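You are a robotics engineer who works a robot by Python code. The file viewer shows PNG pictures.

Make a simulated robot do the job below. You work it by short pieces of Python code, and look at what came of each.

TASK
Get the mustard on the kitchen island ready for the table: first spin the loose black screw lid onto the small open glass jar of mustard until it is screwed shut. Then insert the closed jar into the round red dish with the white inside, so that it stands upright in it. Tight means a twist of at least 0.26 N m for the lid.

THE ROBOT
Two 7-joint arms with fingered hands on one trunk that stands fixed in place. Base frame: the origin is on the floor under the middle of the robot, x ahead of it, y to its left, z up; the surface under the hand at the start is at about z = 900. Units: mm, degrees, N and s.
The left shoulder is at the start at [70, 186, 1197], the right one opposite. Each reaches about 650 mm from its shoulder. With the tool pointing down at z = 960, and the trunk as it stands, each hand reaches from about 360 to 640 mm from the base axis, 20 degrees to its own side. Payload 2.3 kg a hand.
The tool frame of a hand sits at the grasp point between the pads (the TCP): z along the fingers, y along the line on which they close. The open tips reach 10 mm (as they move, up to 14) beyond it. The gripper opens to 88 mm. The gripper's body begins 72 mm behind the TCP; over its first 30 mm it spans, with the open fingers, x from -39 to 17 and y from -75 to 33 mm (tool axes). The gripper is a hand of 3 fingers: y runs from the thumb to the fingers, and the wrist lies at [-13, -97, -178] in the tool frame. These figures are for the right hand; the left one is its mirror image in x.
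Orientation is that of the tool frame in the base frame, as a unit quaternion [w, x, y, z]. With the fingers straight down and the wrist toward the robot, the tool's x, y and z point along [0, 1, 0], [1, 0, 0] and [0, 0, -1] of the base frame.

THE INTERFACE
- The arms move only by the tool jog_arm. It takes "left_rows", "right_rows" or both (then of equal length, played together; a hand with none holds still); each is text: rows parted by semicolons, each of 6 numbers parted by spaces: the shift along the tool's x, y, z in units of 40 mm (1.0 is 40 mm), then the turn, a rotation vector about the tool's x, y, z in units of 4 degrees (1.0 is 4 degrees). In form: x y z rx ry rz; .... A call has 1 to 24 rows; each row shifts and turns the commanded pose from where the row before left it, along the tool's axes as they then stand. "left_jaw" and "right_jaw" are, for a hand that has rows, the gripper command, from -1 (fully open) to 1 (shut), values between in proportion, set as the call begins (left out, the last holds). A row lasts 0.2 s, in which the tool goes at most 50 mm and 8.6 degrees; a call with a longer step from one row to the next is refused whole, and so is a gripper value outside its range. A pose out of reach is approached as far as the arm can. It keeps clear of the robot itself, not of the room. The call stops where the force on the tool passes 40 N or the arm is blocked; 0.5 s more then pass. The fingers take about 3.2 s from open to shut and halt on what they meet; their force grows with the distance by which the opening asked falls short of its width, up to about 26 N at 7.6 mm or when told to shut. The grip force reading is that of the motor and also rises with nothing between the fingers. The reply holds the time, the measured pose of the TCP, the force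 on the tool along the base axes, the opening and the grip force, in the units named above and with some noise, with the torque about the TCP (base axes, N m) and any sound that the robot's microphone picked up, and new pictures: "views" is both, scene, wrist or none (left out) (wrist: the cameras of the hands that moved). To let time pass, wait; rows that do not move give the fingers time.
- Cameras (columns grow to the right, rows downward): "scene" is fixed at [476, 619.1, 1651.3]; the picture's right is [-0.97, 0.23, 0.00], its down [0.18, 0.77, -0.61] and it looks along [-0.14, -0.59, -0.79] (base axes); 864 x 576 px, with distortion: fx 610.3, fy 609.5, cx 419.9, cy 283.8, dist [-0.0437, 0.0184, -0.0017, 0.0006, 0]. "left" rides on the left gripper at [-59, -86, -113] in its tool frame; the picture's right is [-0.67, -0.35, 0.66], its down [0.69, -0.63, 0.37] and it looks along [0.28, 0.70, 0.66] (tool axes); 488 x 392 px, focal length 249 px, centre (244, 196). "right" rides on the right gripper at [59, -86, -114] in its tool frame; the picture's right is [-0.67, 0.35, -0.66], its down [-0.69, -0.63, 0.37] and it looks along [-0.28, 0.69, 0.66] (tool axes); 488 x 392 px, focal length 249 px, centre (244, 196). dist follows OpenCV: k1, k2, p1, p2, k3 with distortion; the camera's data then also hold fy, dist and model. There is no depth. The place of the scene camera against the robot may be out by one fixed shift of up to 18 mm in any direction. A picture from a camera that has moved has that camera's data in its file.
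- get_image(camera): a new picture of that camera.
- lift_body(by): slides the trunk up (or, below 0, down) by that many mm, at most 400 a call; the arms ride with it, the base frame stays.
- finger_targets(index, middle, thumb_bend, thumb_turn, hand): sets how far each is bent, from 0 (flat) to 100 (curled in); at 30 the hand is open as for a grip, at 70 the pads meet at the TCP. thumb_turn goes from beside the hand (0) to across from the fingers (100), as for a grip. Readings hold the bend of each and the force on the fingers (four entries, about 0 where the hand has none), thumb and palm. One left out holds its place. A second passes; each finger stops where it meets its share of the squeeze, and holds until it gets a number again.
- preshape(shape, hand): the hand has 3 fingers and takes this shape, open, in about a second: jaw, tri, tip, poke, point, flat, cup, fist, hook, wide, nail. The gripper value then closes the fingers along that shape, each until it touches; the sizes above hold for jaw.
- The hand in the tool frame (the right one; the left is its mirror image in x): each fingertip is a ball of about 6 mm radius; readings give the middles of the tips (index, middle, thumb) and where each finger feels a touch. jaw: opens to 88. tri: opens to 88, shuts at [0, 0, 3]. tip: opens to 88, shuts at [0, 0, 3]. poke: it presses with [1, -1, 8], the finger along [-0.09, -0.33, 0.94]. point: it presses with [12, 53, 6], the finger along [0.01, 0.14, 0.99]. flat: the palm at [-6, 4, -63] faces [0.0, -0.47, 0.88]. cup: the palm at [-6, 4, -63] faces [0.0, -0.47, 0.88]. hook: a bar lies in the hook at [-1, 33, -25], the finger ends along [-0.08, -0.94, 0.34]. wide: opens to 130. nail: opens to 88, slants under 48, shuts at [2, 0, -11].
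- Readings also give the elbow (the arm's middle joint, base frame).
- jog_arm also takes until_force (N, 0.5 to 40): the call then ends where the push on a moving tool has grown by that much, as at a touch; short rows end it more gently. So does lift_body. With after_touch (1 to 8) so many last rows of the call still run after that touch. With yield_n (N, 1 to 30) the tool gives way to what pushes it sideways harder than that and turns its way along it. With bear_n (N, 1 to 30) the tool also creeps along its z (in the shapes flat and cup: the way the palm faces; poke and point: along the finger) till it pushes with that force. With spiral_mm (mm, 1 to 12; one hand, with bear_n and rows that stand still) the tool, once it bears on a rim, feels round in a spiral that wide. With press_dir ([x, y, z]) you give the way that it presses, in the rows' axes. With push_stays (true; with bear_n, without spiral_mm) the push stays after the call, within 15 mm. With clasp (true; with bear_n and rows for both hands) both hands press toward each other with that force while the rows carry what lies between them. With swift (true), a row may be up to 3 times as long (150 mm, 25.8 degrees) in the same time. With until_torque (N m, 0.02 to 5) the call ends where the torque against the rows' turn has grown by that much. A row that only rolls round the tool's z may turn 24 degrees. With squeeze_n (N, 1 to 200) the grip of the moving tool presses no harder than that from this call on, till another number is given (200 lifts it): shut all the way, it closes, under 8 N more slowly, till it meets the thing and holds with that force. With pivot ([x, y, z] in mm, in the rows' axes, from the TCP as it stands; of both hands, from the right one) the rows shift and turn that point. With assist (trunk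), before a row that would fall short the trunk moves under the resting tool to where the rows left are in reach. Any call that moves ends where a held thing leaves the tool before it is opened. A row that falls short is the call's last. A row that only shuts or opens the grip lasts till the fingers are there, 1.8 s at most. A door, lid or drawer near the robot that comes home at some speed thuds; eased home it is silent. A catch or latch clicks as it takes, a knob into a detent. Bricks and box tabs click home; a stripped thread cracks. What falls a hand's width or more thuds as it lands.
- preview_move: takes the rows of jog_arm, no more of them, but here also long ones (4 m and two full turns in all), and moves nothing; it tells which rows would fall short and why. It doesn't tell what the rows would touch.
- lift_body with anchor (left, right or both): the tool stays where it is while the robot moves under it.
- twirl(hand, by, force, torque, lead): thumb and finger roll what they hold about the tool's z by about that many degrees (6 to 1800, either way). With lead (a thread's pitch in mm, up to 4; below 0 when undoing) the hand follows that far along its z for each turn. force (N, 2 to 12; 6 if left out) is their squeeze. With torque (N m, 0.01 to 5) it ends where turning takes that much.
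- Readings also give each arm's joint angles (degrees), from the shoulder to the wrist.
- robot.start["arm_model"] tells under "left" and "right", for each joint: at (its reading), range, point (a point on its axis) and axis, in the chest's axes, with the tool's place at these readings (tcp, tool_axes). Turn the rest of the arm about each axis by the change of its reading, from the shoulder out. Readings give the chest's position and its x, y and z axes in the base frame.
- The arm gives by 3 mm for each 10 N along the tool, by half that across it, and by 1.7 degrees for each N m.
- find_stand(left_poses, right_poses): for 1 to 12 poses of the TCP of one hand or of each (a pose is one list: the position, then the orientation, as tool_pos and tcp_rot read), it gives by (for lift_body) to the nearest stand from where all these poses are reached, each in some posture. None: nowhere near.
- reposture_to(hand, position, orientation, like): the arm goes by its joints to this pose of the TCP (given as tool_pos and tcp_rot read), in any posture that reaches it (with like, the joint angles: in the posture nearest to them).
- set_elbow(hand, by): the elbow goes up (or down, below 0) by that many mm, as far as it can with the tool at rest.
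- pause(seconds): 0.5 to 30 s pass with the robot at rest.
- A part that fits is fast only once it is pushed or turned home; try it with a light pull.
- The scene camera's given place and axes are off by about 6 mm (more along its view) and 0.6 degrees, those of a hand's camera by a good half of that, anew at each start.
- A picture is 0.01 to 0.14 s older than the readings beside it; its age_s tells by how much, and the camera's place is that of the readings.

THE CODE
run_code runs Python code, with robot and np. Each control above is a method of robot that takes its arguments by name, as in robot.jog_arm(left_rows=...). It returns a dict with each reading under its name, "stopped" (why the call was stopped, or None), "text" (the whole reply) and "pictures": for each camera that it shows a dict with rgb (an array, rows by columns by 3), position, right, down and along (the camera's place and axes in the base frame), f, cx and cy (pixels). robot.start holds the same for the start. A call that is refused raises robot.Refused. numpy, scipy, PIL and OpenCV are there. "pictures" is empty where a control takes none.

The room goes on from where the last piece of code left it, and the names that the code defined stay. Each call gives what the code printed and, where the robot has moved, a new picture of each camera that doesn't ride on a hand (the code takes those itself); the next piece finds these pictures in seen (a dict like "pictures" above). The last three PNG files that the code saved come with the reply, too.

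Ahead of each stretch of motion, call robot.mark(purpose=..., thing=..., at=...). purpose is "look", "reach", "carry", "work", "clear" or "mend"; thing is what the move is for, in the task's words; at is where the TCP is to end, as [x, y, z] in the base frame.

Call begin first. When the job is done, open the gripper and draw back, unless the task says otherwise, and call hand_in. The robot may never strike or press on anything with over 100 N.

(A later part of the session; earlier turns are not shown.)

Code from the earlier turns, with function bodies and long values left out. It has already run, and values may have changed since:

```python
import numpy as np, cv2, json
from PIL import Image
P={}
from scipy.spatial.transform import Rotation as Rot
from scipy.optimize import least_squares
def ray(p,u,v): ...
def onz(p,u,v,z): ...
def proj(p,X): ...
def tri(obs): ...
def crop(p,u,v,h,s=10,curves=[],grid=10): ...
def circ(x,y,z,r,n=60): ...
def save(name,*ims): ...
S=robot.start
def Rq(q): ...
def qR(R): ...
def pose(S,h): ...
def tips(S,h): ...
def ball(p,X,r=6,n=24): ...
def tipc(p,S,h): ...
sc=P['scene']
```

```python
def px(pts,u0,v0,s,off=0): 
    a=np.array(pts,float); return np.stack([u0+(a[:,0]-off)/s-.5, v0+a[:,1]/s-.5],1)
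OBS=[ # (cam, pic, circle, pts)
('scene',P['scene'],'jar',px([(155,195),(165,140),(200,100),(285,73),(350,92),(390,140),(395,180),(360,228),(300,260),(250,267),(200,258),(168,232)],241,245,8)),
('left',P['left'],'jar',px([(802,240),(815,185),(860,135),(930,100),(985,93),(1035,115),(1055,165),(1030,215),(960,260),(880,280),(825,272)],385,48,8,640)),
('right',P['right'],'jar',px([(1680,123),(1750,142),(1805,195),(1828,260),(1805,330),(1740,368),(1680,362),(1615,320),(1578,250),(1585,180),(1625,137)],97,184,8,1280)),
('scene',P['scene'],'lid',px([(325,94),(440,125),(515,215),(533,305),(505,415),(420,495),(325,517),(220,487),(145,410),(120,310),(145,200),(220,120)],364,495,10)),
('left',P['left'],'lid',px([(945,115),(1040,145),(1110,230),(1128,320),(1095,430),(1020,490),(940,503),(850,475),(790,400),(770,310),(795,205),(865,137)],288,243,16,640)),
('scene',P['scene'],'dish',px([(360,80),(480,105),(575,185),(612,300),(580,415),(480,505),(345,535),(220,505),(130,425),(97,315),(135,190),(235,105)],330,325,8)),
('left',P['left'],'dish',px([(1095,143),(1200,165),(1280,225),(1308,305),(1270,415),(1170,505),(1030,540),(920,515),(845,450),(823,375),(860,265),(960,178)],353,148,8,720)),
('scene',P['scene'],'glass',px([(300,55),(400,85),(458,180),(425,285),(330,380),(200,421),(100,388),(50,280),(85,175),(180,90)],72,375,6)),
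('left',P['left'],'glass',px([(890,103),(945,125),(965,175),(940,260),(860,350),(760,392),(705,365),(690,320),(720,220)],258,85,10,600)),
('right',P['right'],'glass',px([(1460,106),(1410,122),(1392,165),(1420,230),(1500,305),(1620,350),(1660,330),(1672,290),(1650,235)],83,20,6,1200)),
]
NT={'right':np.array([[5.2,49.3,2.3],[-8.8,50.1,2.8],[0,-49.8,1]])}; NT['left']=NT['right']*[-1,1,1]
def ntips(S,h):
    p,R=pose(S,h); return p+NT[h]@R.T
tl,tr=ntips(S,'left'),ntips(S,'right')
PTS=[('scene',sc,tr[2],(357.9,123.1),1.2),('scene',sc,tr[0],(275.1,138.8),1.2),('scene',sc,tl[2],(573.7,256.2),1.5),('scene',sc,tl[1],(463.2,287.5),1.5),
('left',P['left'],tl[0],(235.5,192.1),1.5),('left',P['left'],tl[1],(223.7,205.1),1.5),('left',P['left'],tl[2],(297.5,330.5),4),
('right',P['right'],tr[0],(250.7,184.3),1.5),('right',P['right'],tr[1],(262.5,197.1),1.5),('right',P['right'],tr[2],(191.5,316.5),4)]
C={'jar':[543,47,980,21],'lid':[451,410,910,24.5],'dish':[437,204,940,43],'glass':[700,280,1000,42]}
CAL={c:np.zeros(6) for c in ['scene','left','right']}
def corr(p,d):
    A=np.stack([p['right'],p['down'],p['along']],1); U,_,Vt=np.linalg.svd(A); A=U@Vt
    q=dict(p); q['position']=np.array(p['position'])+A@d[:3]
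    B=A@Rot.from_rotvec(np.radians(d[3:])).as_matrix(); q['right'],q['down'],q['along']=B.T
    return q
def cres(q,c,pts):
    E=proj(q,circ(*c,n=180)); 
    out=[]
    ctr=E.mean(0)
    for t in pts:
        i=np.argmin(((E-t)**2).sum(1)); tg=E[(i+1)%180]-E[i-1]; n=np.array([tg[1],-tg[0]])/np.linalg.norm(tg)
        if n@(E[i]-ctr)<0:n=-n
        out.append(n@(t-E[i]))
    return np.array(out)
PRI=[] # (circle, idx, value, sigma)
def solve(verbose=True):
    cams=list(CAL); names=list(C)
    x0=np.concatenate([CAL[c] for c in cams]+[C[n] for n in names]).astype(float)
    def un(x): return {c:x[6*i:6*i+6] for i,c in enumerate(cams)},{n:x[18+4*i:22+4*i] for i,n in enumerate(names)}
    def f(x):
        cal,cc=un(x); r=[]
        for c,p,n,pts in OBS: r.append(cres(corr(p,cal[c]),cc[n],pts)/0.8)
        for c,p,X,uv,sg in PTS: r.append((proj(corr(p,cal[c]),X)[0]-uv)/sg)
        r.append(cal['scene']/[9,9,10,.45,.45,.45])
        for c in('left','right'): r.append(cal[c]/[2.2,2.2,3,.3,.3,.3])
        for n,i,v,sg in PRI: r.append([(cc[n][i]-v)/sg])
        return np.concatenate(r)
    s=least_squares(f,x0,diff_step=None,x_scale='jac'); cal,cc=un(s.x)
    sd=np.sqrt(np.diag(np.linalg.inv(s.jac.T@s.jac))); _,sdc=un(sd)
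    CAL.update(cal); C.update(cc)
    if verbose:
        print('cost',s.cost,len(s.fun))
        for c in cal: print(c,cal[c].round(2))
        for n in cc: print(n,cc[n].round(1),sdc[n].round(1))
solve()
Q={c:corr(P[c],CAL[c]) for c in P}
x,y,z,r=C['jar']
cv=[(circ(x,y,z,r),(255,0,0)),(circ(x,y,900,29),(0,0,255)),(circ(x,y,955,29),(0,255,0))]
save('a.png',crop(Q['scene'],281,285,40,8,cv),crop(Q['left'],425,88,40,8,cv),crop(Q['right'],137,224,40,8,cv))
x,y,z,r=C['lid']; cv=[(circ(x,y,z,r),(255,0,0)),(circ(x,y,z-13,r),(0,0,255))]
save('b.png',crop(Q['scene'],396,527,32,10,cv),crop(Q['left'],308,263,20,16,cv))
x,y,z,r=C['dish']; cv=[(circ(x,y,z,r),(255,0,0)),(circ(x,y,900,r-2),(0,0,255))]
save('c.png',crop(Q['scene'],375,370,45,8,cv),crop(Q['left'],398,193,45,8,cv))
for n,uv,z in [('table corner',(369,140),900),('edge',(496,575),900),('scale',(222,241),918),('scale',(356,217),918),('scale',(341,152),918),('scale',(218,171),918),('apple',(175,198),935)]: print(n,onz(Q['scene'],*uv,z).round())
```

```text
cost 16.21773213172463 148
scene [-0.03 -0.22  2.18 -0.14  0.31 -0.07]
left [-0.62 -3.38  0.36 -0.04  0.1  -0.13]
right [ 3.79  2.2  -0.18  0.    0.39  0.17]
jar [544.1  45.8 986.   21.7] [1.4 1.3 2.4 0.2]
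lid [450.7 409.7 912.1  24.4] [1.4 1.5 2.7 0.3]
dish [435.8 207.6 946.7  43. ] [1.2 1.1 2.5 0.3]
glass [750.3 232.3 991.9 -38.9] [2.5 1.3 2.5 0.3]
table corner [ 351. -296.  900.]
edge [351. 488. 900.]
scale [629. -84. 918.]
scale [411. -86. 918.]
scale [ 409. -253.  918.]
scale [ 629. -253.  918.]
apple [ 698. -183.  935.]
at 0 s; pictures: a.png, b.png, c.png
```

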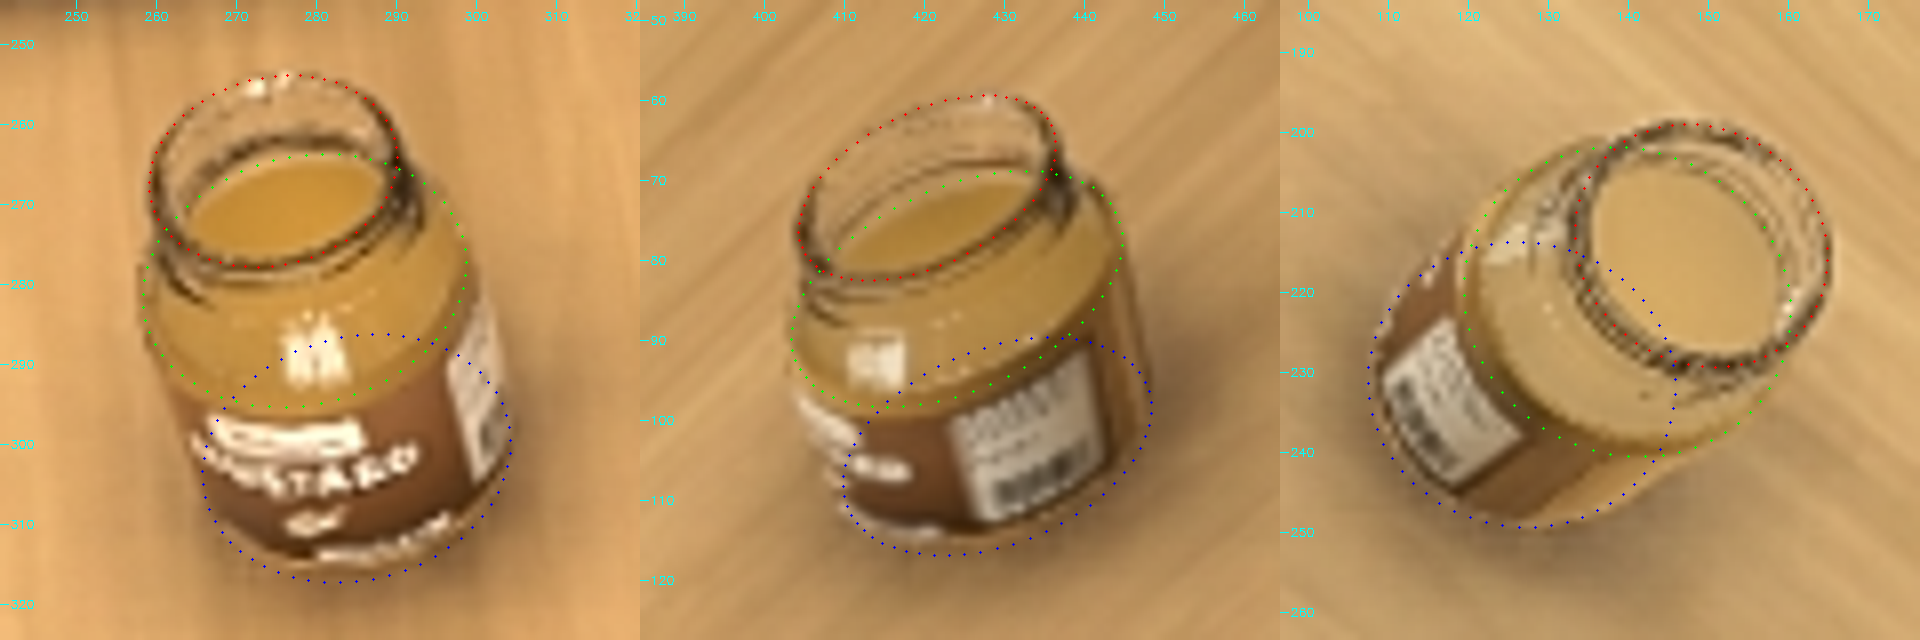

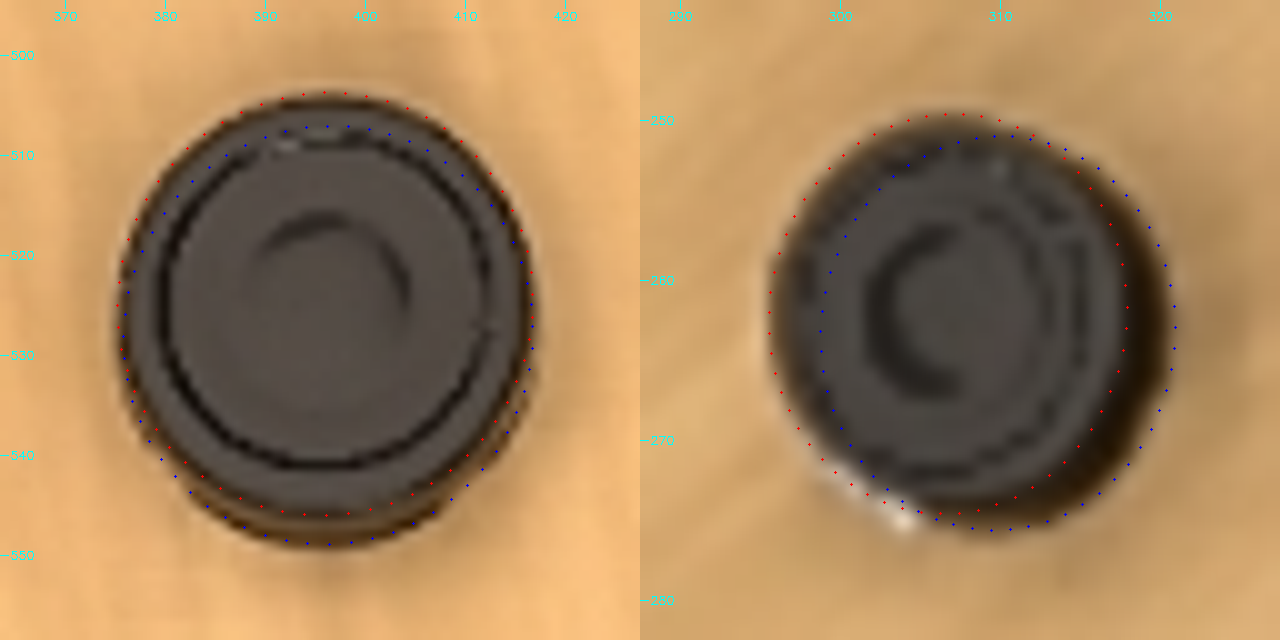

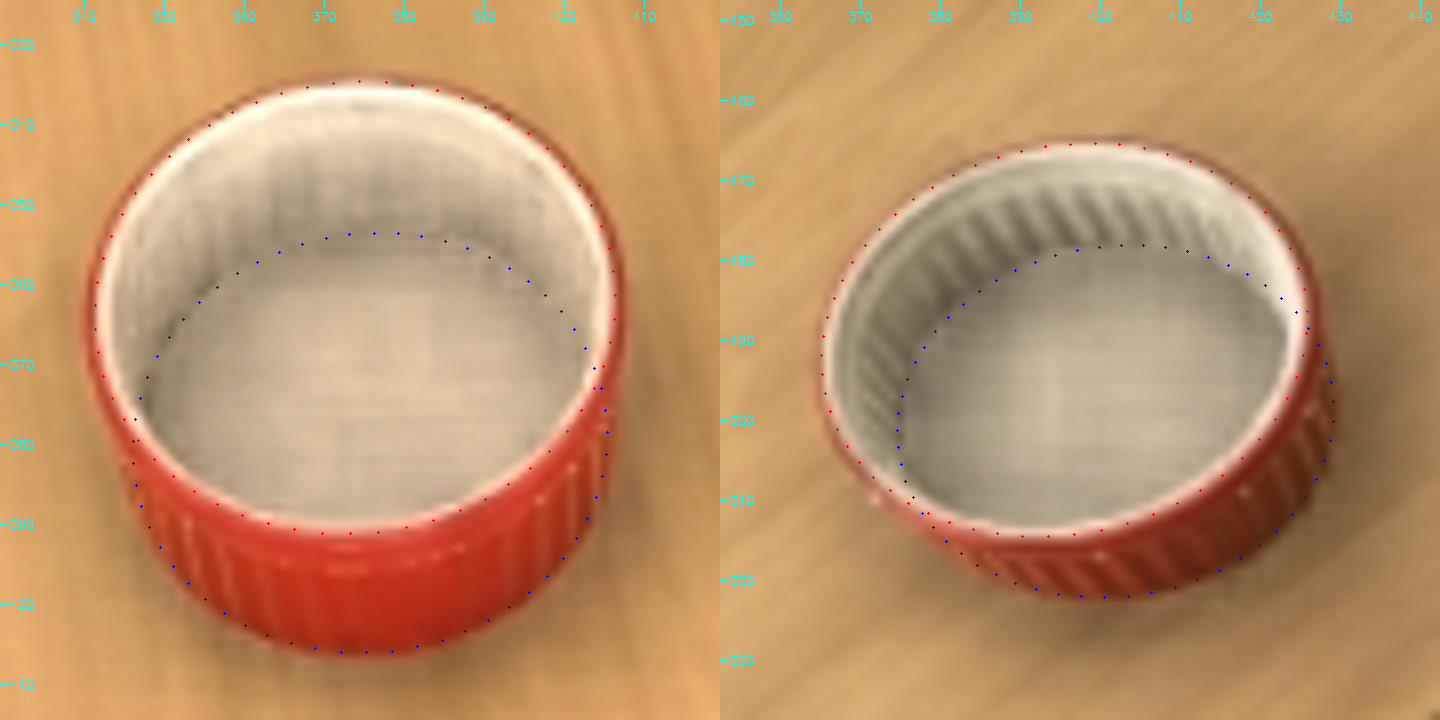

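```python
C['glass'][3]=abs(C['glass'][3])
R0=np.array([[0,1,0],[1,0,0],[0,0,-1.]])
def Rdown(psi): return Rot.from_euler('z',psi,degrees=True).as_matrix()@R0
def Rside(phi,al):
    f,a=np.radians([phi,al]); z=np.array([np.cos(f)*np.cos(a),np.sin(f)*np.cos(a),-np.sin(a)]); y=np.array([np.sin(f),-np.cos(f),0]); return np.stack([np.cross(y,z),y,z],1)
def rows_of(start,poses):
    p,R=start; out=[]
    for q,Rn in poses:
        d=R.T@(np.array(q)-p)/40; w=np.degrees(Rot.from_matrix(R.T@Rn).as_rotvec())/4
        out.append(' '.join(f'{v:.4f}' for v in np.r_[d,w])); p,R=np.array(q,float),Rn
    return '; '.join(out)
def line(a,b,n,ease=True):
    (p,R),(q,Rn)=a,b; w=Rot.from_matrix(R.T@Rn).as_rotvec(); out=[]
    for i in range(1,n+1):
        t=i/n
        if ease: t=0.5*t+0.5*(3*t*t-2*t**3)
        out.append((np.array(p)+(np.array(q)-p)*t,R@Rot.from_rotvec(w*t).as_matrix()))
    return out
AM=robot.start['arm_model']
def fk(h,q,S):
    m=AM[h]; T=np.eye(3); t=np.zeros(3); pts=[]
    for i in range(7):
        a=np.array(m['axis'][i]);a=a/np.linalg.norm(a); c=np.array(m['point'][i]); pts.append(T@c+t)
        Ri=Rot.from_rotvec(a*np.radians(q[i]-m['at'][i])).as_matrix()
        t=t+T@(c-Ri@c); T=T@Ri
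    Cx=np.array(S['chest axes']).T; c0=np.array(S['chest position'])
    return c0+Cx@(T@np.array(m['tcp'])+t), Cx@T@np.array(m['tool_axes']).T, c0+np.array(pts)@Cx.T
def ik(h,p,R,q0,S,w=0.02):
    rg=np.array(AM[h]['range'])
    def f(q):
        a,B,_=fk(h,q,S); return np.r_[a-p,np.degrees(Rot.from_matrix(R.T@B).as_rotvec())*3,w*(q-q0)]
    s=least_squares(f,np.clip(q0,rg[:,0]+2.1,rg[:,1]-2.1),bounds=(rg[:,0]+2,rg[:,1]-2)); return s.x,np.linalg.norm(s.fun[:6])
J=np.array([544.1,45.8]); L=np.array([450.7,409.7])
for phi in (45,55,65):
    R=Rside(phi,18); g=np.r_[J,931]-7*R[:,2]; pre=g-70*R[:,2]+[0,0,15]
    r=robot.preview_move(right_rows=rows_of(pose(S,'right'),line(pose(S,'right'),(pre,R),12)+line((pre,R),(g,R),4)))
    print(phi,r['text'])
    q=np.array(S['right_joint angles'])
    for p_,R_ in line(pose(S,'right'),(pre,R),12)+line((pre,R),(g,R),4): q,e=ik('right',p_,R_,q,S)
    print(q.round(),round(e,1),fk('right',q,S)[2][[3,5]].round())
for psi in (0,20,38):
    a=pose(S,'left'); b=(np.r_[L,985],Rdown(psi)); c=(np.r_[L,915],Rdown(psi)); d=(np.r_[L,1020],Rdown(psi)); e_=(np.r_[J,1020],Rdown(38)); f_=(np.r_[J,992],Rdown(38)); g_=(np.r_[J,992],Rdown(-62))
    path=line(a,b,5)+line(b,c,2)+line(c,d,2)+line(d,e_,4)+line(e_,f_,1)+line(f_,g_,10,False)
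    r=robot.preview_move(left_rows=rows_of(a,path)); print(psi,r['text'])
    q=np.array(S['left_joint angles'])
    for i,(p_,R_) in enumerate(path):
        q,e=ik('left',p_,R_,q,S)
        if i in(6,13,18,21,22,23): print(i+1,q.round(),round(e,1),fk('left',q,S)[2][[3,5]].round().tolist())
print(r.keys())
```

```text
45 right hand would fall short: row 9, 10, 11, 12, 14, 16 (row 9: joint 5, 7 at its end (1 is at the shoulder); short by 19.0 mm and 7.0 degrees; another posture of the arm reaches the last pose; with assist the robot looks for a place from which the rows are in reach)
right fingertips at the last pose, as now bent (base frame): [[573.0, 9.0, 937.0], [572.0, 6.0, 923.0], [502.0, 77.0, 932.0]]
[ 84. -17.  21.  65.  15.  62.  51.] 0.0 [[ 282. -109. 1153.]
 [ 349.  -13.  976.]]
55 right hand would fall short: row 9, 10, 11, 12, 14, 16 (row 9: joint 5, 7 at its end (1 is at the shoulder); short by 23.0 mm and 8.0 degrees; another posture of the arm reaches the last pose; with assist the robot looks for a place from which the rows are in reach)
right fingertips at the last pose, as now bent (base frame): [[579.0, 15.0, 937.0], [578.0, 12.0, 923.0], [497.0, 70.0, 932.0]]
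[ 87. -20.   8.  67.   6.  56.  67.] 0.0 [[ 283. -106. 1164.]
 [ 362.  -46.  976.]]
65 every row is in reach
right fingertips at the last pose, as now bent (base frame): [[584.0, 22.0, 937.0], [583.0, 19.0, 923.0], [493.0, 62.0, 932.0]]
[ 86. -10.  14.  64. -16.  51.  70.] 0.0 [[ 292. -139. 1159.]
 [ 380.  -76.  976.]]
0 left hand would fall short: row 12, 13, 14, 15, 16, 17, 18, 19 (row 12: the arm would meet the robot's body; short by 103.0 mm and 11.0 degrees; another posture of the arm reaches the last pose; with assist the robot looks for a place from which the rows are in reach)
left fingertips at the last pose, as now bent (base frame): [[561.0, -1.0, 991.0], [574.0, 5.0, 990.0], [519.0, 89.0, 992.0]]
7 [100.  16. -45.  72. -71.  50.  75.] 0.0 [[285.0, 265.0, 1218.0], [354.0, 422.0, 1093.0]]
14 [103. -21.  21.  34. -57. -61.  86.] 0.0 [[280.0, 96.0, 1223.0], [460.0, -4.0, 1170.0]]
19 [112.   0.  33.  64. -68. -27.  47.] 0.0 [[289.0, 175.0, 1266.0], [452.0, 78.0, 1170.0]]
22 [ 98.  12.  61.  51. -57. -38. -14.] 0.0 [[297.0, 216.0, 1219.0], [481.0, 120.0, 1170.0]]
23 [ 93.  11.  69.  40. -52. -47. -34.] 0.0 [[299.0, 207.0, 1202.0], [494.0, 130.0, 1170.0]]
24 [ 88.  -0.  76.  13. -46. -62. -58.] 0.7 [[298.0, 163.0, 1184.0], [509.0, 137.0, 1170.0]]
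20 left hand would fall short: row 11, 12, 13, 14, 15, 16, 17, 18, 19 (row 11: the arm would meet the robot's body; short by 23.0 mm and 1.0 degrees; another posture of the arm reaches the last pose; with assist the robot looks for a place from which the rows are in reach)
left fingertips at the last pose, as now bent (base frame): [[561.0, 0.0, 991.0], [574.0, 5.0, 990.0], [519.0, 89.0, 992.0]]
7 [ 98.   6. -50.  81. -59.  42.  88.] 0.0 [[296.0, 226.0, 1217.0], [355.0, 388.0, 1093.0]]
14 [102. -19.  26.  34. -63. -63.  87.] 0.0 [[282.0, 100.0, 1222.0], [460.0, -4.0, 1170.0]]
19 [111.   2.  37.  64. -73. -29.  49.] 0.0 [[291.0, 181.0, 1263.0], [452.0, 78.0, 1170.0]]
22 [ 97.  13.  63.  51. -60. -39. -13.] 0.0 [[297.0, 217.0, 1216.0], [481.0, 120.0, 1170.0]]
23 [ 92.  11.  71.  40. -55. -47. -33.] 0.0 [[299.0, 208.0, 1200.0], [494.0, 130.0, 1170.0]]
24 [ 88.  -0.  79.  13. -49. -62. -58.] 0.7 [[298.0, 163.0, 1184.0], [509.0, 137.0, 1170.0]]
38 left hand would fall short: row 11, 12, 13, 14, 15, 16, 17, 18, 19 (row 11: the arm would meet the robot's body; short by 62.0 mm and 0.0 degrees; another posture of the arm reaches the last pose; with assist the robot looks for a place from which the rows are in reach)
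left fingertips at the last pose, as now bent (base frame): [[561.0, -1.0, 991.0], [574.0, 5.0, 990.0], [519.0, 89.0, 992.0]]
7 [ 95.  -3. -55.  83. -58.  33. 111.] 0.0 [[300.0, 193.0, 1206.0], [367.0, 360.0, 1093.0]]
14 [102. -20.  26.  34. -62. -63.  87.] 0.0 [[282.0, 99.0, 1222.0], [460.0, -4.0, 1170.0]]
19 [111.   2.  36.  64. -73. -28.  49.] 0.0 [[291.0, 180.0, 1263.0], [452.0, 78.0, 1170.0]]
22 [ 97.  13.  63.  51. -60. -39. -13.] 0.0 [[297.0, 217.0, 1216.0], [481.0, 120.0, 1170.0]]
23 [ 92.  11.  71.  40. -54. -47. -34.] 0.0 [[299.0, 207.0, 1200.0], [494.0, 130.0, 1170.0]]
24 [ 88.  -0.  78.  13. -48. -62. -58.] 0.7 [[298.0, 163.0, 1184.0], [509.0, 137.0, 1170.0]]
dict_keys(['stopped', 'text', 'left hand would fall short', 'left fingertips at the last pose, as now bent (base frame)', 'pictures'])
at 0 s; pictures: scene
```

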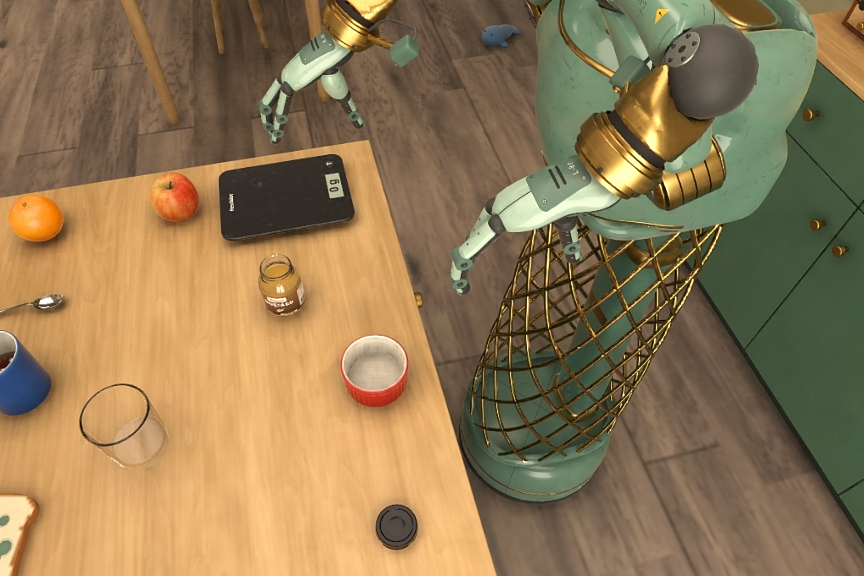

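```python
for phi in (60,65,70):
    RR=Rside(phi,18); g=np.r_[J,931]-7*RR[:,2]; pre=g-65*RR[:,2]+[0,0,10]
    a=pose(S,'left'); psi=20
    b=(np.r_[L,975],Rdown(psi)); c=(np.r_[L,915],Rdown(psi)); d=(np.r_[L,1020],Rdown(psi)); e_=(np.r_[J,1020],Rdown(38)); f_=(np.r_[J,990],Rdown(38)); g_=(np.r_[J,990],Rdown(-62))
    lp=line(a,b,14); rp=line(pose(S,'right'),(pre,RR),14)
    print(phi,robot.preview_move(left_rows=rows_of(a,lp),right_rows=rows_of(pose(S,'right'),rp))['text'])
    lp+= [c,d,e_,f_]+line(f_,g_,6,False); rp+=[(g,RR)]*10
    print(phi,robot.preview_move(left_rows=rows_of(a,lp),right_rows=rows_of(pose(S,'right'),rp))['text'])
    print(np.degrees(Rot.from_matrix(R0.T@RR).magnitude()),pre)
```

```text
60 every row is in reach
left fingertips at the last pose, as now bent (base frame): [[498.0, 421.0, 974.0], [494.0, 435.0, 973.0], [403.0, 392.0, 975.0]]
right fingertips at the last pose, as now bent (base frame): [[551.0, -35.0, 967.0], [550.0, -39.0, 953.0], [464.0, 12.0, 962.0]]
60 left hand would fall short: row 17, 18, 19, 20, 21 (row 17: the arm would meet the robot's body; short by 210.0 mm and 10.0 degrees; another posture of the arm reaches the last pose; with assist the robot looks for a place from which the rows are in reach)
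left fingertips at the last pose, as now bent (base frame): [[561.0, -1.0, 989.0], [574.0, 5.0, 988.0], [519.0, 89.0, 990.0]]
right fingertips at the last pose, as now bent (base frame): [[582.0, 18.0, 937.0], [581.0, 15.0, 923.0], [495.0, 66.0, 932.0]]
77.21286808824443 [509.86196541 -13.50201546 963.24922359]
65 every row is in reach
left fingertips at the last pose, as now bent (base frame): [[498.0, 421.0, 974.0], [494.0, 435.0, 973.0], [403.0, 392.0, 975.0]]
right fingertips at the last pose, as now bent (base frame): [[558.0, -34.0, 967.0], [557.0, -38.0, 953.0], [467.0, 5.0, 962.0]]
65 left hand would fall short: row 17, 18, 19, 20, 21 (row 17: the arm would meet the robot's body; short by 210.0 mm and 10.0 degrees; another posture of the arm reaches the last pose; with assist the robot looks for a place from which the rows are in reach)
left fingertips at the last pose, as now bent (base frame): [[561.0, -1.0, 989.0], [574.0, 5.0, 988.0], [519.0, 89.0, 990.0]]
right fingertips at the last pose, as now bent (base frame): [[584.0, 22.0, 937.0], [583.0, 18.0, 923.0], [493.0, 62.0, 932.0]]
75.6588650261112 [515.16076268 -16.26039472 963.24922359]
70 every row is in reach
left fingertips at the last pose, as now bent (base frame): [[498.0, 421.0, 974.0], [494.0, 435.0, 973.0], [403.0, 392.0, 975.0]]
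right fingertips at the last pose, as now bent (base frame): [[564.0, -32.0, 967.0], [564.0, -36.0, 953.0], [471.0, -1.0, 962.0]]
70 left hand would fall short: row 17, 18, 19, 20, 21 (row 17: the arm would meet the robot's body; short by 210.0 mm and 10.0 degrees; another posture of the arm reaches the last pose; with assist the robot looks for a place from which the rows are in reach)
left fingertips at the last pose, as now bent (base frame): [[561.0, -1.0, 989.0], [574.0, 5.0, 988.0], [519.0, 89.0, 990.0]]
right fingertips at the last pose, as now bent (base frame): [[586.0, 26.0, 937.0], [585.0, 22.0, 923.0], [492.0, 57.0, 932.0]]
74.36278851529774 [520.67980501 -18.5464569  963.24922359]
at 0 s; pictures: scene
```

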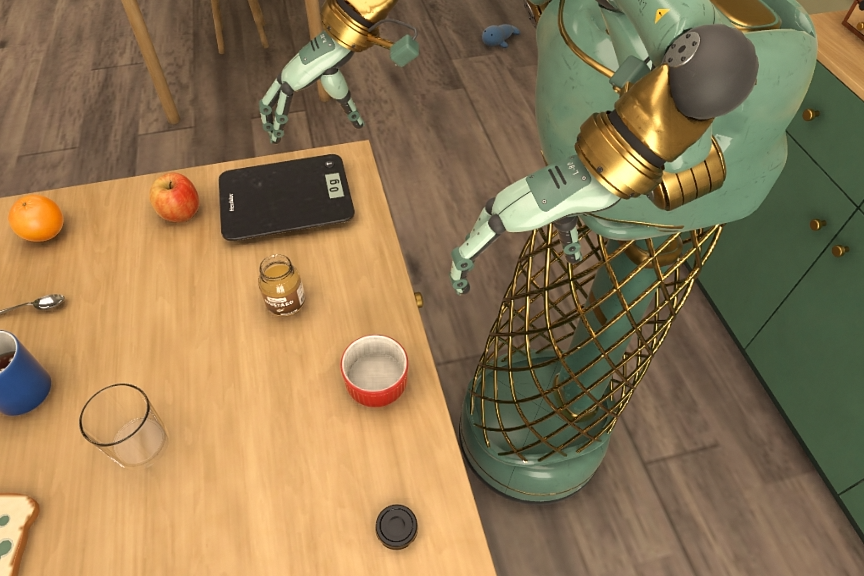

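```python
CMD={h:pose(S,h) for h in('left','right')}
CMD['left']=(CMD['left'][0],R0); CMD['right']=(CMD['right'][0],R0)
def yaw(R): return np.degrees(np.arctan2(R[1,1],R[0,1]))
def show(r,hs=('left','right')):
    print('t',r['time_s'],'stopped:',r['stopped'])
    for k in r:
        if k not in robot.start and k not in('pictures',): print(' ',k,r[k])
    for h in hs:
        p,R=pose(r,h)
        print(' ',h,p,'yaw',round(yaw(R),1),'z',R[:,2].round(3),'cmd err',(p-CMD[h][0]).round(1),'F',r[h+'_contact_force'],'T',r[h+'_wrist_torque'],'w',r[h+'_grip_width'],'g',r[h+'_grip_force'])
        print('     ff',r[h+'_finger forces'],'tips',r[h+'_fingertips'],'q',r[h+'_joint angles'])
def go(left=None,right=None,quiet=False,**kw):
    global S
    a={}
    if left: a['left_rows']=rows_of(CMD['left'],left)
    if right: a['right_rows']=rows_of(CMD['right'],right)
    r=robot.jog_arm(**a,**kw); S=r
    for h,pth in(('left',left),('right',right)):
        if pth: CMD[h]=pose(r,h) if (r['stopped'] or 'bear_n' in kw or 'yield_n' in kw) else (np.array(pth[-1][0],float),pth[-1][1])
    if not quiet: show(r)
    return r
def snap(cams=('scene','left','right'),n=4):
    out={}
    for c in cams:
        ps=[robot.get_image(camera=c)['pictures'][c] for _ in range(n)]
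        p=dict(ps[-1]); p['rgb']=np.mean([q['rgb'] for q in ps],0).round().astype(np.uint8)
        for k in('position','right','down','along'): p[k]=np.mean([q[k] for q in ps],0)
        out[c]=p
    return out
def big(p,s=2): return np.array(Image.fromarray(p['rgb']).resize((p['rgb'].shape[1]*s,p['rgb'].shape[0]*s),Image.LANCZOS))
RR=Rside(68,18); g=np.r_[J,931]-7*RR[:,2]; pre=g-65*RR[:,2]+[0,0,5]
lp=line(CMD['left'],(np.r_[L,965],Rdown(20)),14); rp=line(CMD['right'],(pre,RR),14)
pv=robot.preview_move(left_rows=rows_of(CMD['left'],lp),right_rows=rows_of(CMD['right'],rp))['text']; print(pv)
if pv.startswith('every row'):
    robot.mark(purpose='reach',thing='black screw lid (left hand) and jar of mustard (right hand)',at=[float(L[0]),float(L[1]),915.])
    r=go(lp,rp,left_jaw=-0.45)
    P1=snap(); S1=S
    save('a.png',big(P1['left']),big(P1['right']))
```

```text
every row is in reach
left fingertips at the last pose, as now bent (base frame): [[497.0, 421.0, 964.0], [493.0, 434.0, 963.0], [402.0, 392.0, 965.0]]
right fingertips at the last pose, as now bent (base frame): [[562.0, -33.0, 962.0], [562.0, -37.0, 948.0], [469.0, 2.0, 957.0]]
t 3.8 stopped: None
  left joints allow a turn about the tool's z of [60.0, -30.0]
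  right joints allow a turn about the tool's z of [120.0, -60.0]
  left [451.4 408.4 965.2] yaw 20.0 z [ 0.002 -0.001 -1.   ] cmd err [ 0.7 -1.3  0.2] F [-0.5, 0.3, -0.4] T [0.02, -0.01, 0.0] w 65.4 g 0.1
     ff [0.0, 0.0, 0.0, 0.0, 0.0, 0.1] tips [[-4.8, 37.7, 4.1], [9.1, 38.2, 2.6], [0.2, -38.9, 3.8]] q [110.2, 3.6, -52.0, 89.2, -67.1, 42.8, 89.1]
  right [515.  -17.5 956.8] yaw -21.9 z [ 0.352  0.883 -0.311] cmd err [-3.4  0.2 -1.4] F [-0.5, 0.0, -0.2] T [-0.01, 0.04, 0.02] w 87.7 g 0.1
     ff [0.0, 0.1, 0.0, 0.0, 0.0, 0.0] tips [[5.4, 48.9, 2.3], [-8.7, 50.0, 2.2], [0.3, -50.3, 0.9]] q [97.1, 0.2, 10.8, 88.0, -27.5, 62.7, 73.5]
at 4 s; pictures: scene, a.png
```

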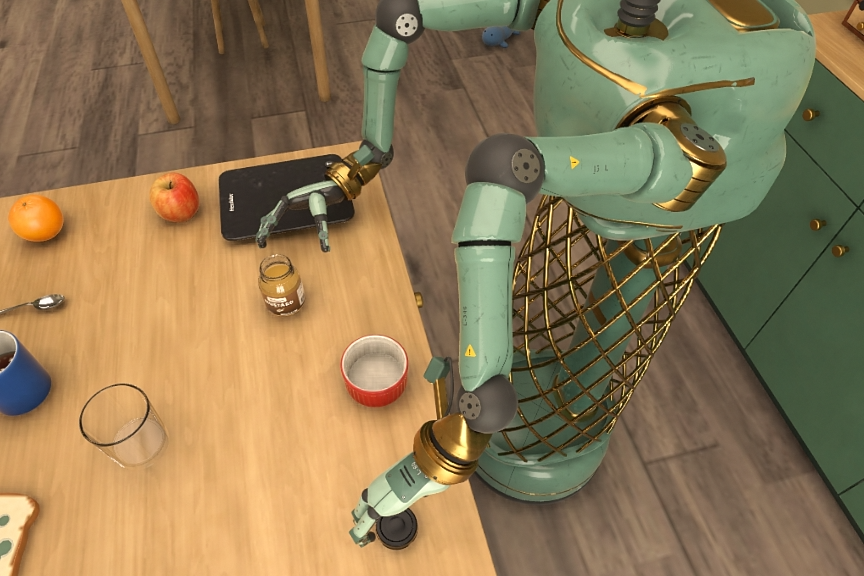

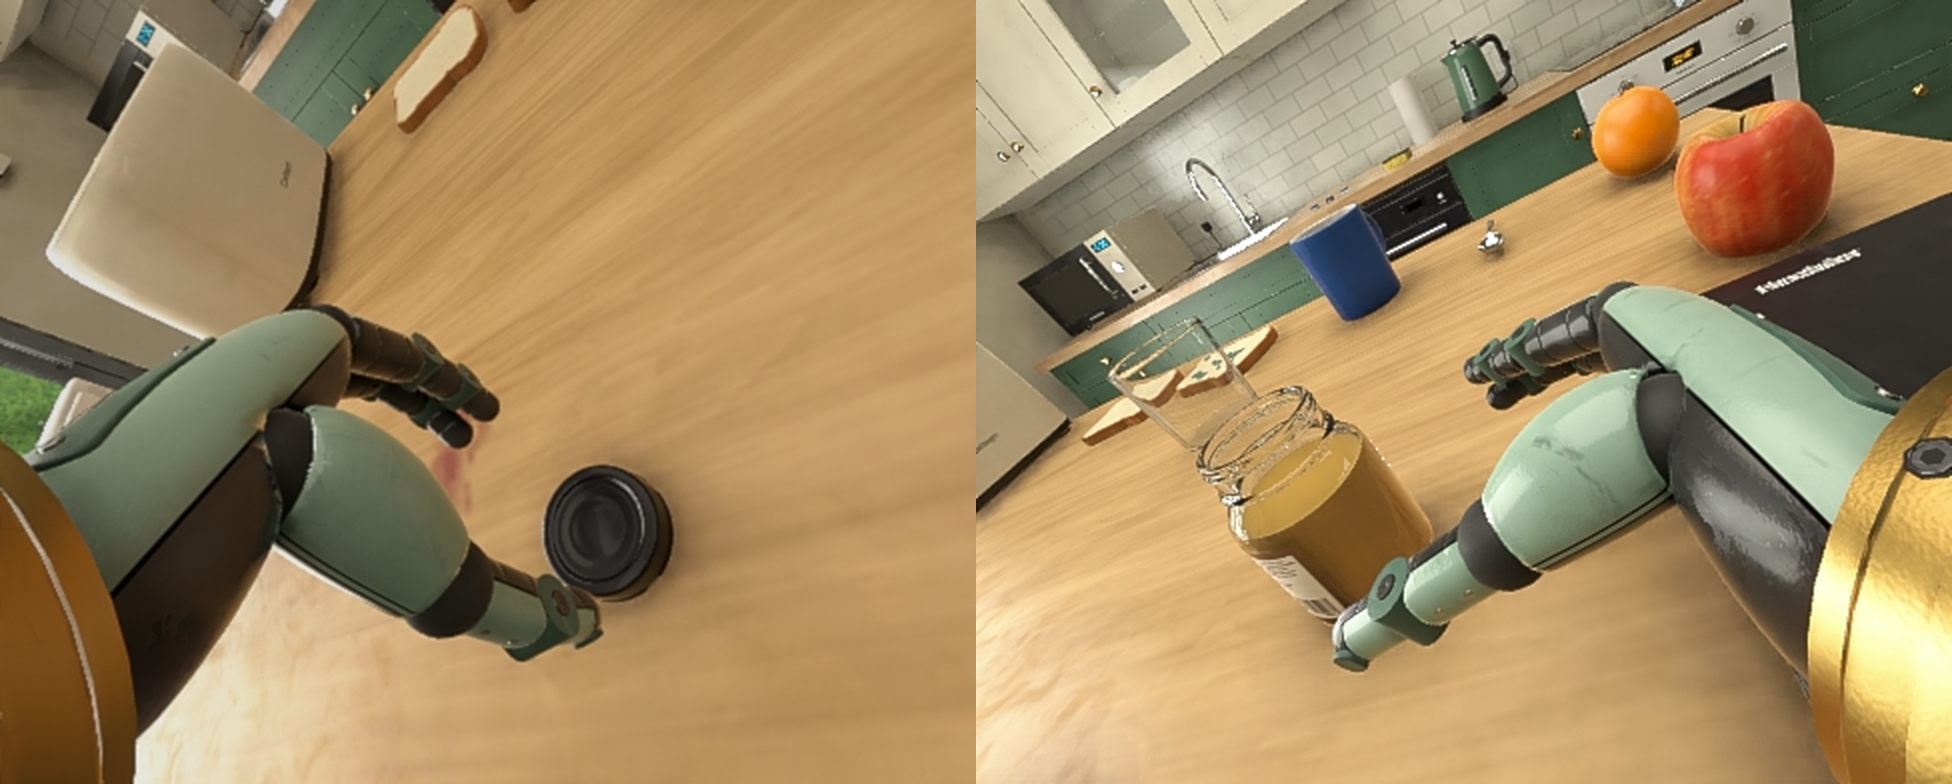

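```python
r=robot.get_image(camera='left'); print({k:v for k,v in r.items() if k!='pictures'})
print(S['text'])
Q={c:corr(P1[c],CAL[c]) for c in P1}
x,y,z,r_=C['lid']; cv=[(circ(x,y,z,r_),(255,0,0)),(circ(x,y,900,r_),(0,0,255))]
save('a.png',crop(Q['left'],304,266,44,11),crop(Q['left'],304,266,44,11,cv))
x,y,z,r_=C['jar']; cv=[(circ(x,y,z,r_),(255,0,0)),(circ(x,y,900,29),(0,0,255)),(circ(x,y,955,29),(0,255,0))]
save('b.png',crop(Q['right'],145,222,44,11),crop(Q['right'],168,252,88,11,cv)[::2,::2])
save('c.png',crop(Q['scene'],292,240,44,8,tipc(Q['scene'],S1,'right')),crop(Q['scene'],375,525,44,8,tipc(Q['scene'],S1,'left')),crop(Q['left'],262,258,88,4,tipc(Q['left'],S1,'left')))
```

```text
{'stopped': None, 'text': 'taken', 'taken': ''}
time_s: 3.8
left_tool_pos: [451.4, 408.4, 965.2]
left_tcp_rot: [0.001, 0.574, 0.819, 0.0]
left_contact_force: [-0.5, 0.3, -0.4]
left_wrist_torque: [0.02, -0.01, 0.0]
left_grip_width: 65.4
left_grip_force: 0.1
left_shape: jaw
left_bend: [41.0, 41.0, 40.0, 99.0]
left_finger forces: [0.0, 0.0, 0.0, 0.0, 0.0, 0.1]
left_fingertips: [[-4.8, 37.7, 4.1], [9.1, 38.2, 2.6], [0.2, -38.9, 3.8]]
left_joint angles: [110.2, 3.6, -52.0, 89.2, -67.1, 42.8, 89.1]
left_elbow: [286.3, 217.2, 1263.4]
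right_tool_pos: [515.0, -17.5, 956.8]
right_tcp_rot: [-0.331, 0.672, 0.452, 0.485]
right_contact_force: [-0.5, 0.0, -0.2]
right_wrist_torque: [-0.01, 0.04, 0.02]
right_grip_width: 87.7
right_grip_force: 0.1
right_shape: jaw
right_bend: [30.0, 30.0, 30.0, 97.0]
right_finger forces: [0.0, 0.1, 0.0, 0.0, 0.0, 0.0]
right_fingertips: [[5.4, 48.9, 2.3], [-8.7, 50.0, 2.2], [0.3, -50.3, 0.9]]
right_joint angles: [97.1, 0.2, 10.8, 88.0, -27.5, 62.7, 73.5]
right_elbow: [299.5, -181.6, 1203.6]
left joints allow a turn about the tool's z of: [60.0, -30.0]
right joints allow a turn about the tool's z of: [120.0, -60.0]
trunk travel left (down, up): [-755.0, 85.0]
chest position: [6.6, 2.8, 1197.8]
chest axes: [[1.0, 0.0, -0.006], [0.0, 1.0, -0.0016], [0.006, 0.0016, 1.0]]
at 4 s; pictures: a.png, b.png
```

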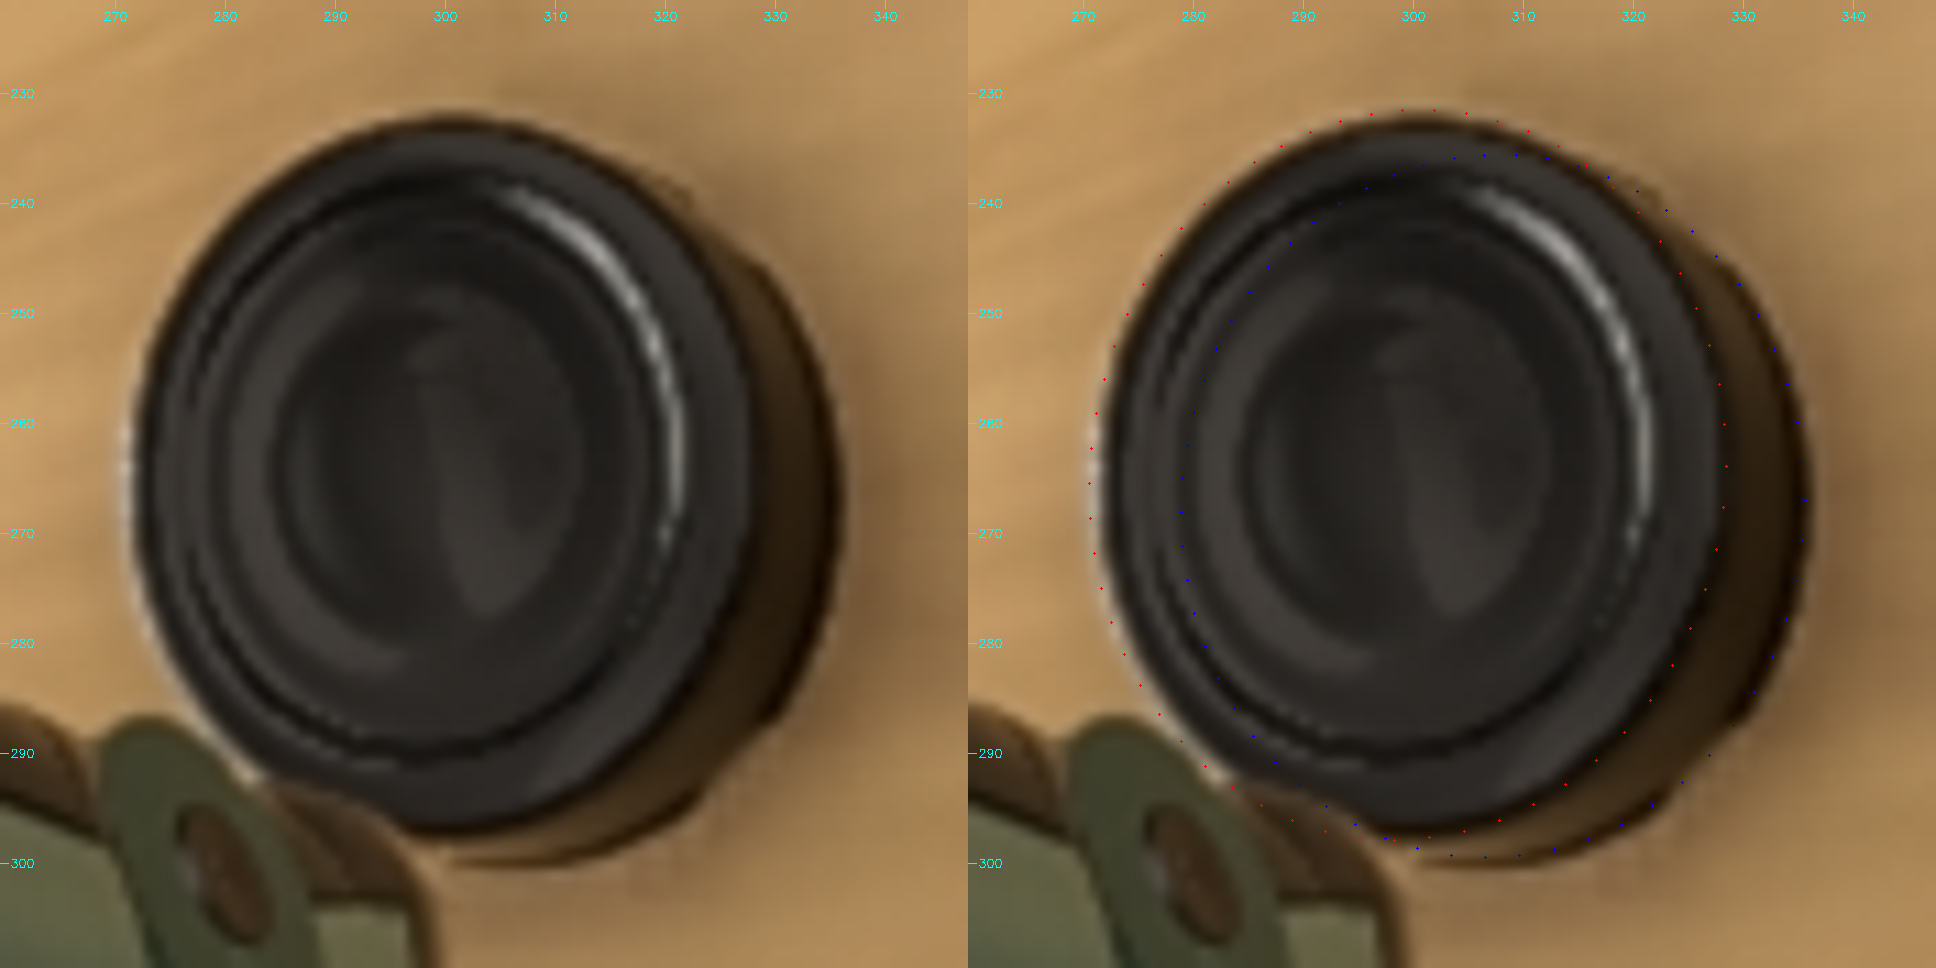

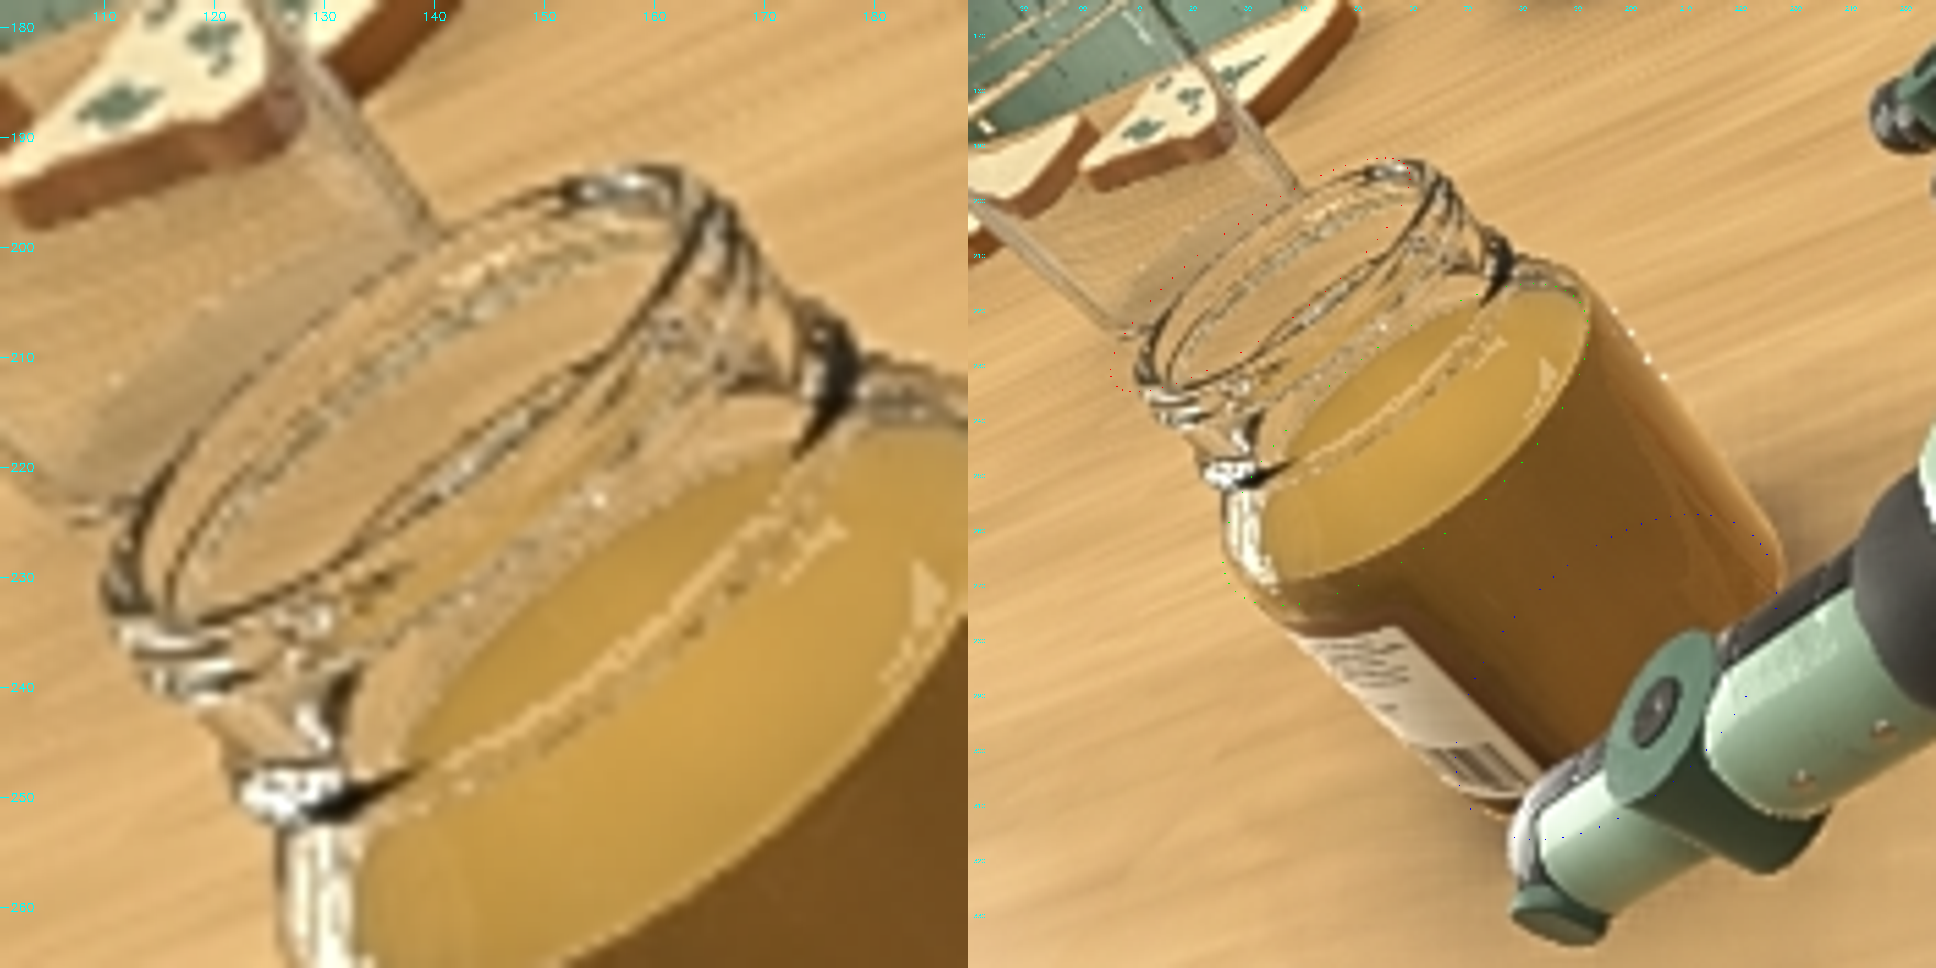

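```python
OBS+=[('left',P1['left'],'lid',px([(450,114),(570,140),(680,225),(742,345),(758,460),(735,600),(655,735),(560,808),(450,836),(205,725),(148,610),(128,470),(155,330),(230,215),(330,140)],260,222,11)),
('right',P1['right'],'jar',px([(635,168),(690,195),(668,280),(590,372),(470,480),(330,570),(200,622),(135,615),(118,570),(180,450),(300,335),(440,240),(550,185)],101,178,11))]
solve()
Q={c:corr(P1[c],CAL[c]) for c in P1}
x,y,z,r_=C['jar']; cv=[(circ(x,y,z,r_),(255,0,0)),(circ(x,y,903,29),(0,0,255)),(circ(x,y,955,29),(0,255,0))]
save('b.png',crop(Q['right'],168,252,88,5,cv))
save('c.png',crop(Q['scene'],292,240,44,6,tipc(Q['scene'],S1,'right')),crop(Q['scene'],375,525,44,6,tipc(Q['scene'],S1,'left')),crop(Q['left'],262,258,88,3,tipc(Q['left'],S1,'left')))
for h in('left','right'):
    for PP,SS in((P,robot.start),(P1,S1)):
        p,R=pose(SS,h); print(h,(R.T@(PP[h]['position']-p)).round(1))
a=pose(S,'left'); c=(np.r_[L,913],Rdown(20)); d=(np.r_[L,1020],Rdown(20))
for psi in(30,38,42):
    e_=(np.r_[J,1015],Rdown(psi)); f_=(np.r_[J,990],Rdown(psi)); g_=(np.r_[J,987],Rdown(-62))
    path=[c,d]+line(d,e_,6)+[f_]+line(f_,g_,7,False)+line(g_,f_,7,False)
    print(psi,robot.preview_move(left_rows=rows_of(a,path))['text'])
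```

```text
cost 18.968970731950993 176
scene [ 0.68 -1.19  0.86 -0.26  0.23 -0.08]
left [-0.61 -3.53  0.23 -0.07  0.11 -0.08]
right [ 3.48  2.47 -0.92 -0.05  0.57  0.09]
jar [545.5  44.5 983.4  21.6] [1.  0.6 0.7 0.2]
lid [451.1 410.4 910.3  24.5] [0.8 0.9 1.6 0.2]
dish [436.3 207.4 944.7  43.2] [0.9 0.8 1.6 0.3]
glass [752.3 232.2 990.1  39.1] [1.6 1.  1.4 0.3]
left [ -58.2  -86.  -114.1]
left [ -57.5  -87.  -114.1]
right [  61.1  -87.1 -112.4]
right [  59.5  -85.1 -112.1]
30 every row is in reach
left fingertips at the last pose, as now bent (base frame): [[578.0, 61.0, 986.0], [571.0, 73.0, 987.0], [508.0, 27.0, 987.0]]
38 every row is in reach
left fingertips at the last pose, as now bent (base frame): [[575.0, 66.0, 986.0], [567.0, 77.0, 987.0], [512.0, 22.0, 987.0]]
42 every row is in reach
left fingertips at the last pose, as now bent (base frame): [[574.0, 68.0, 986.0], [564.0, 78.0, 987.0], [513.0, 20.0, 987.0]]
at 4 s; pictures: scene, b.png, c.png
```

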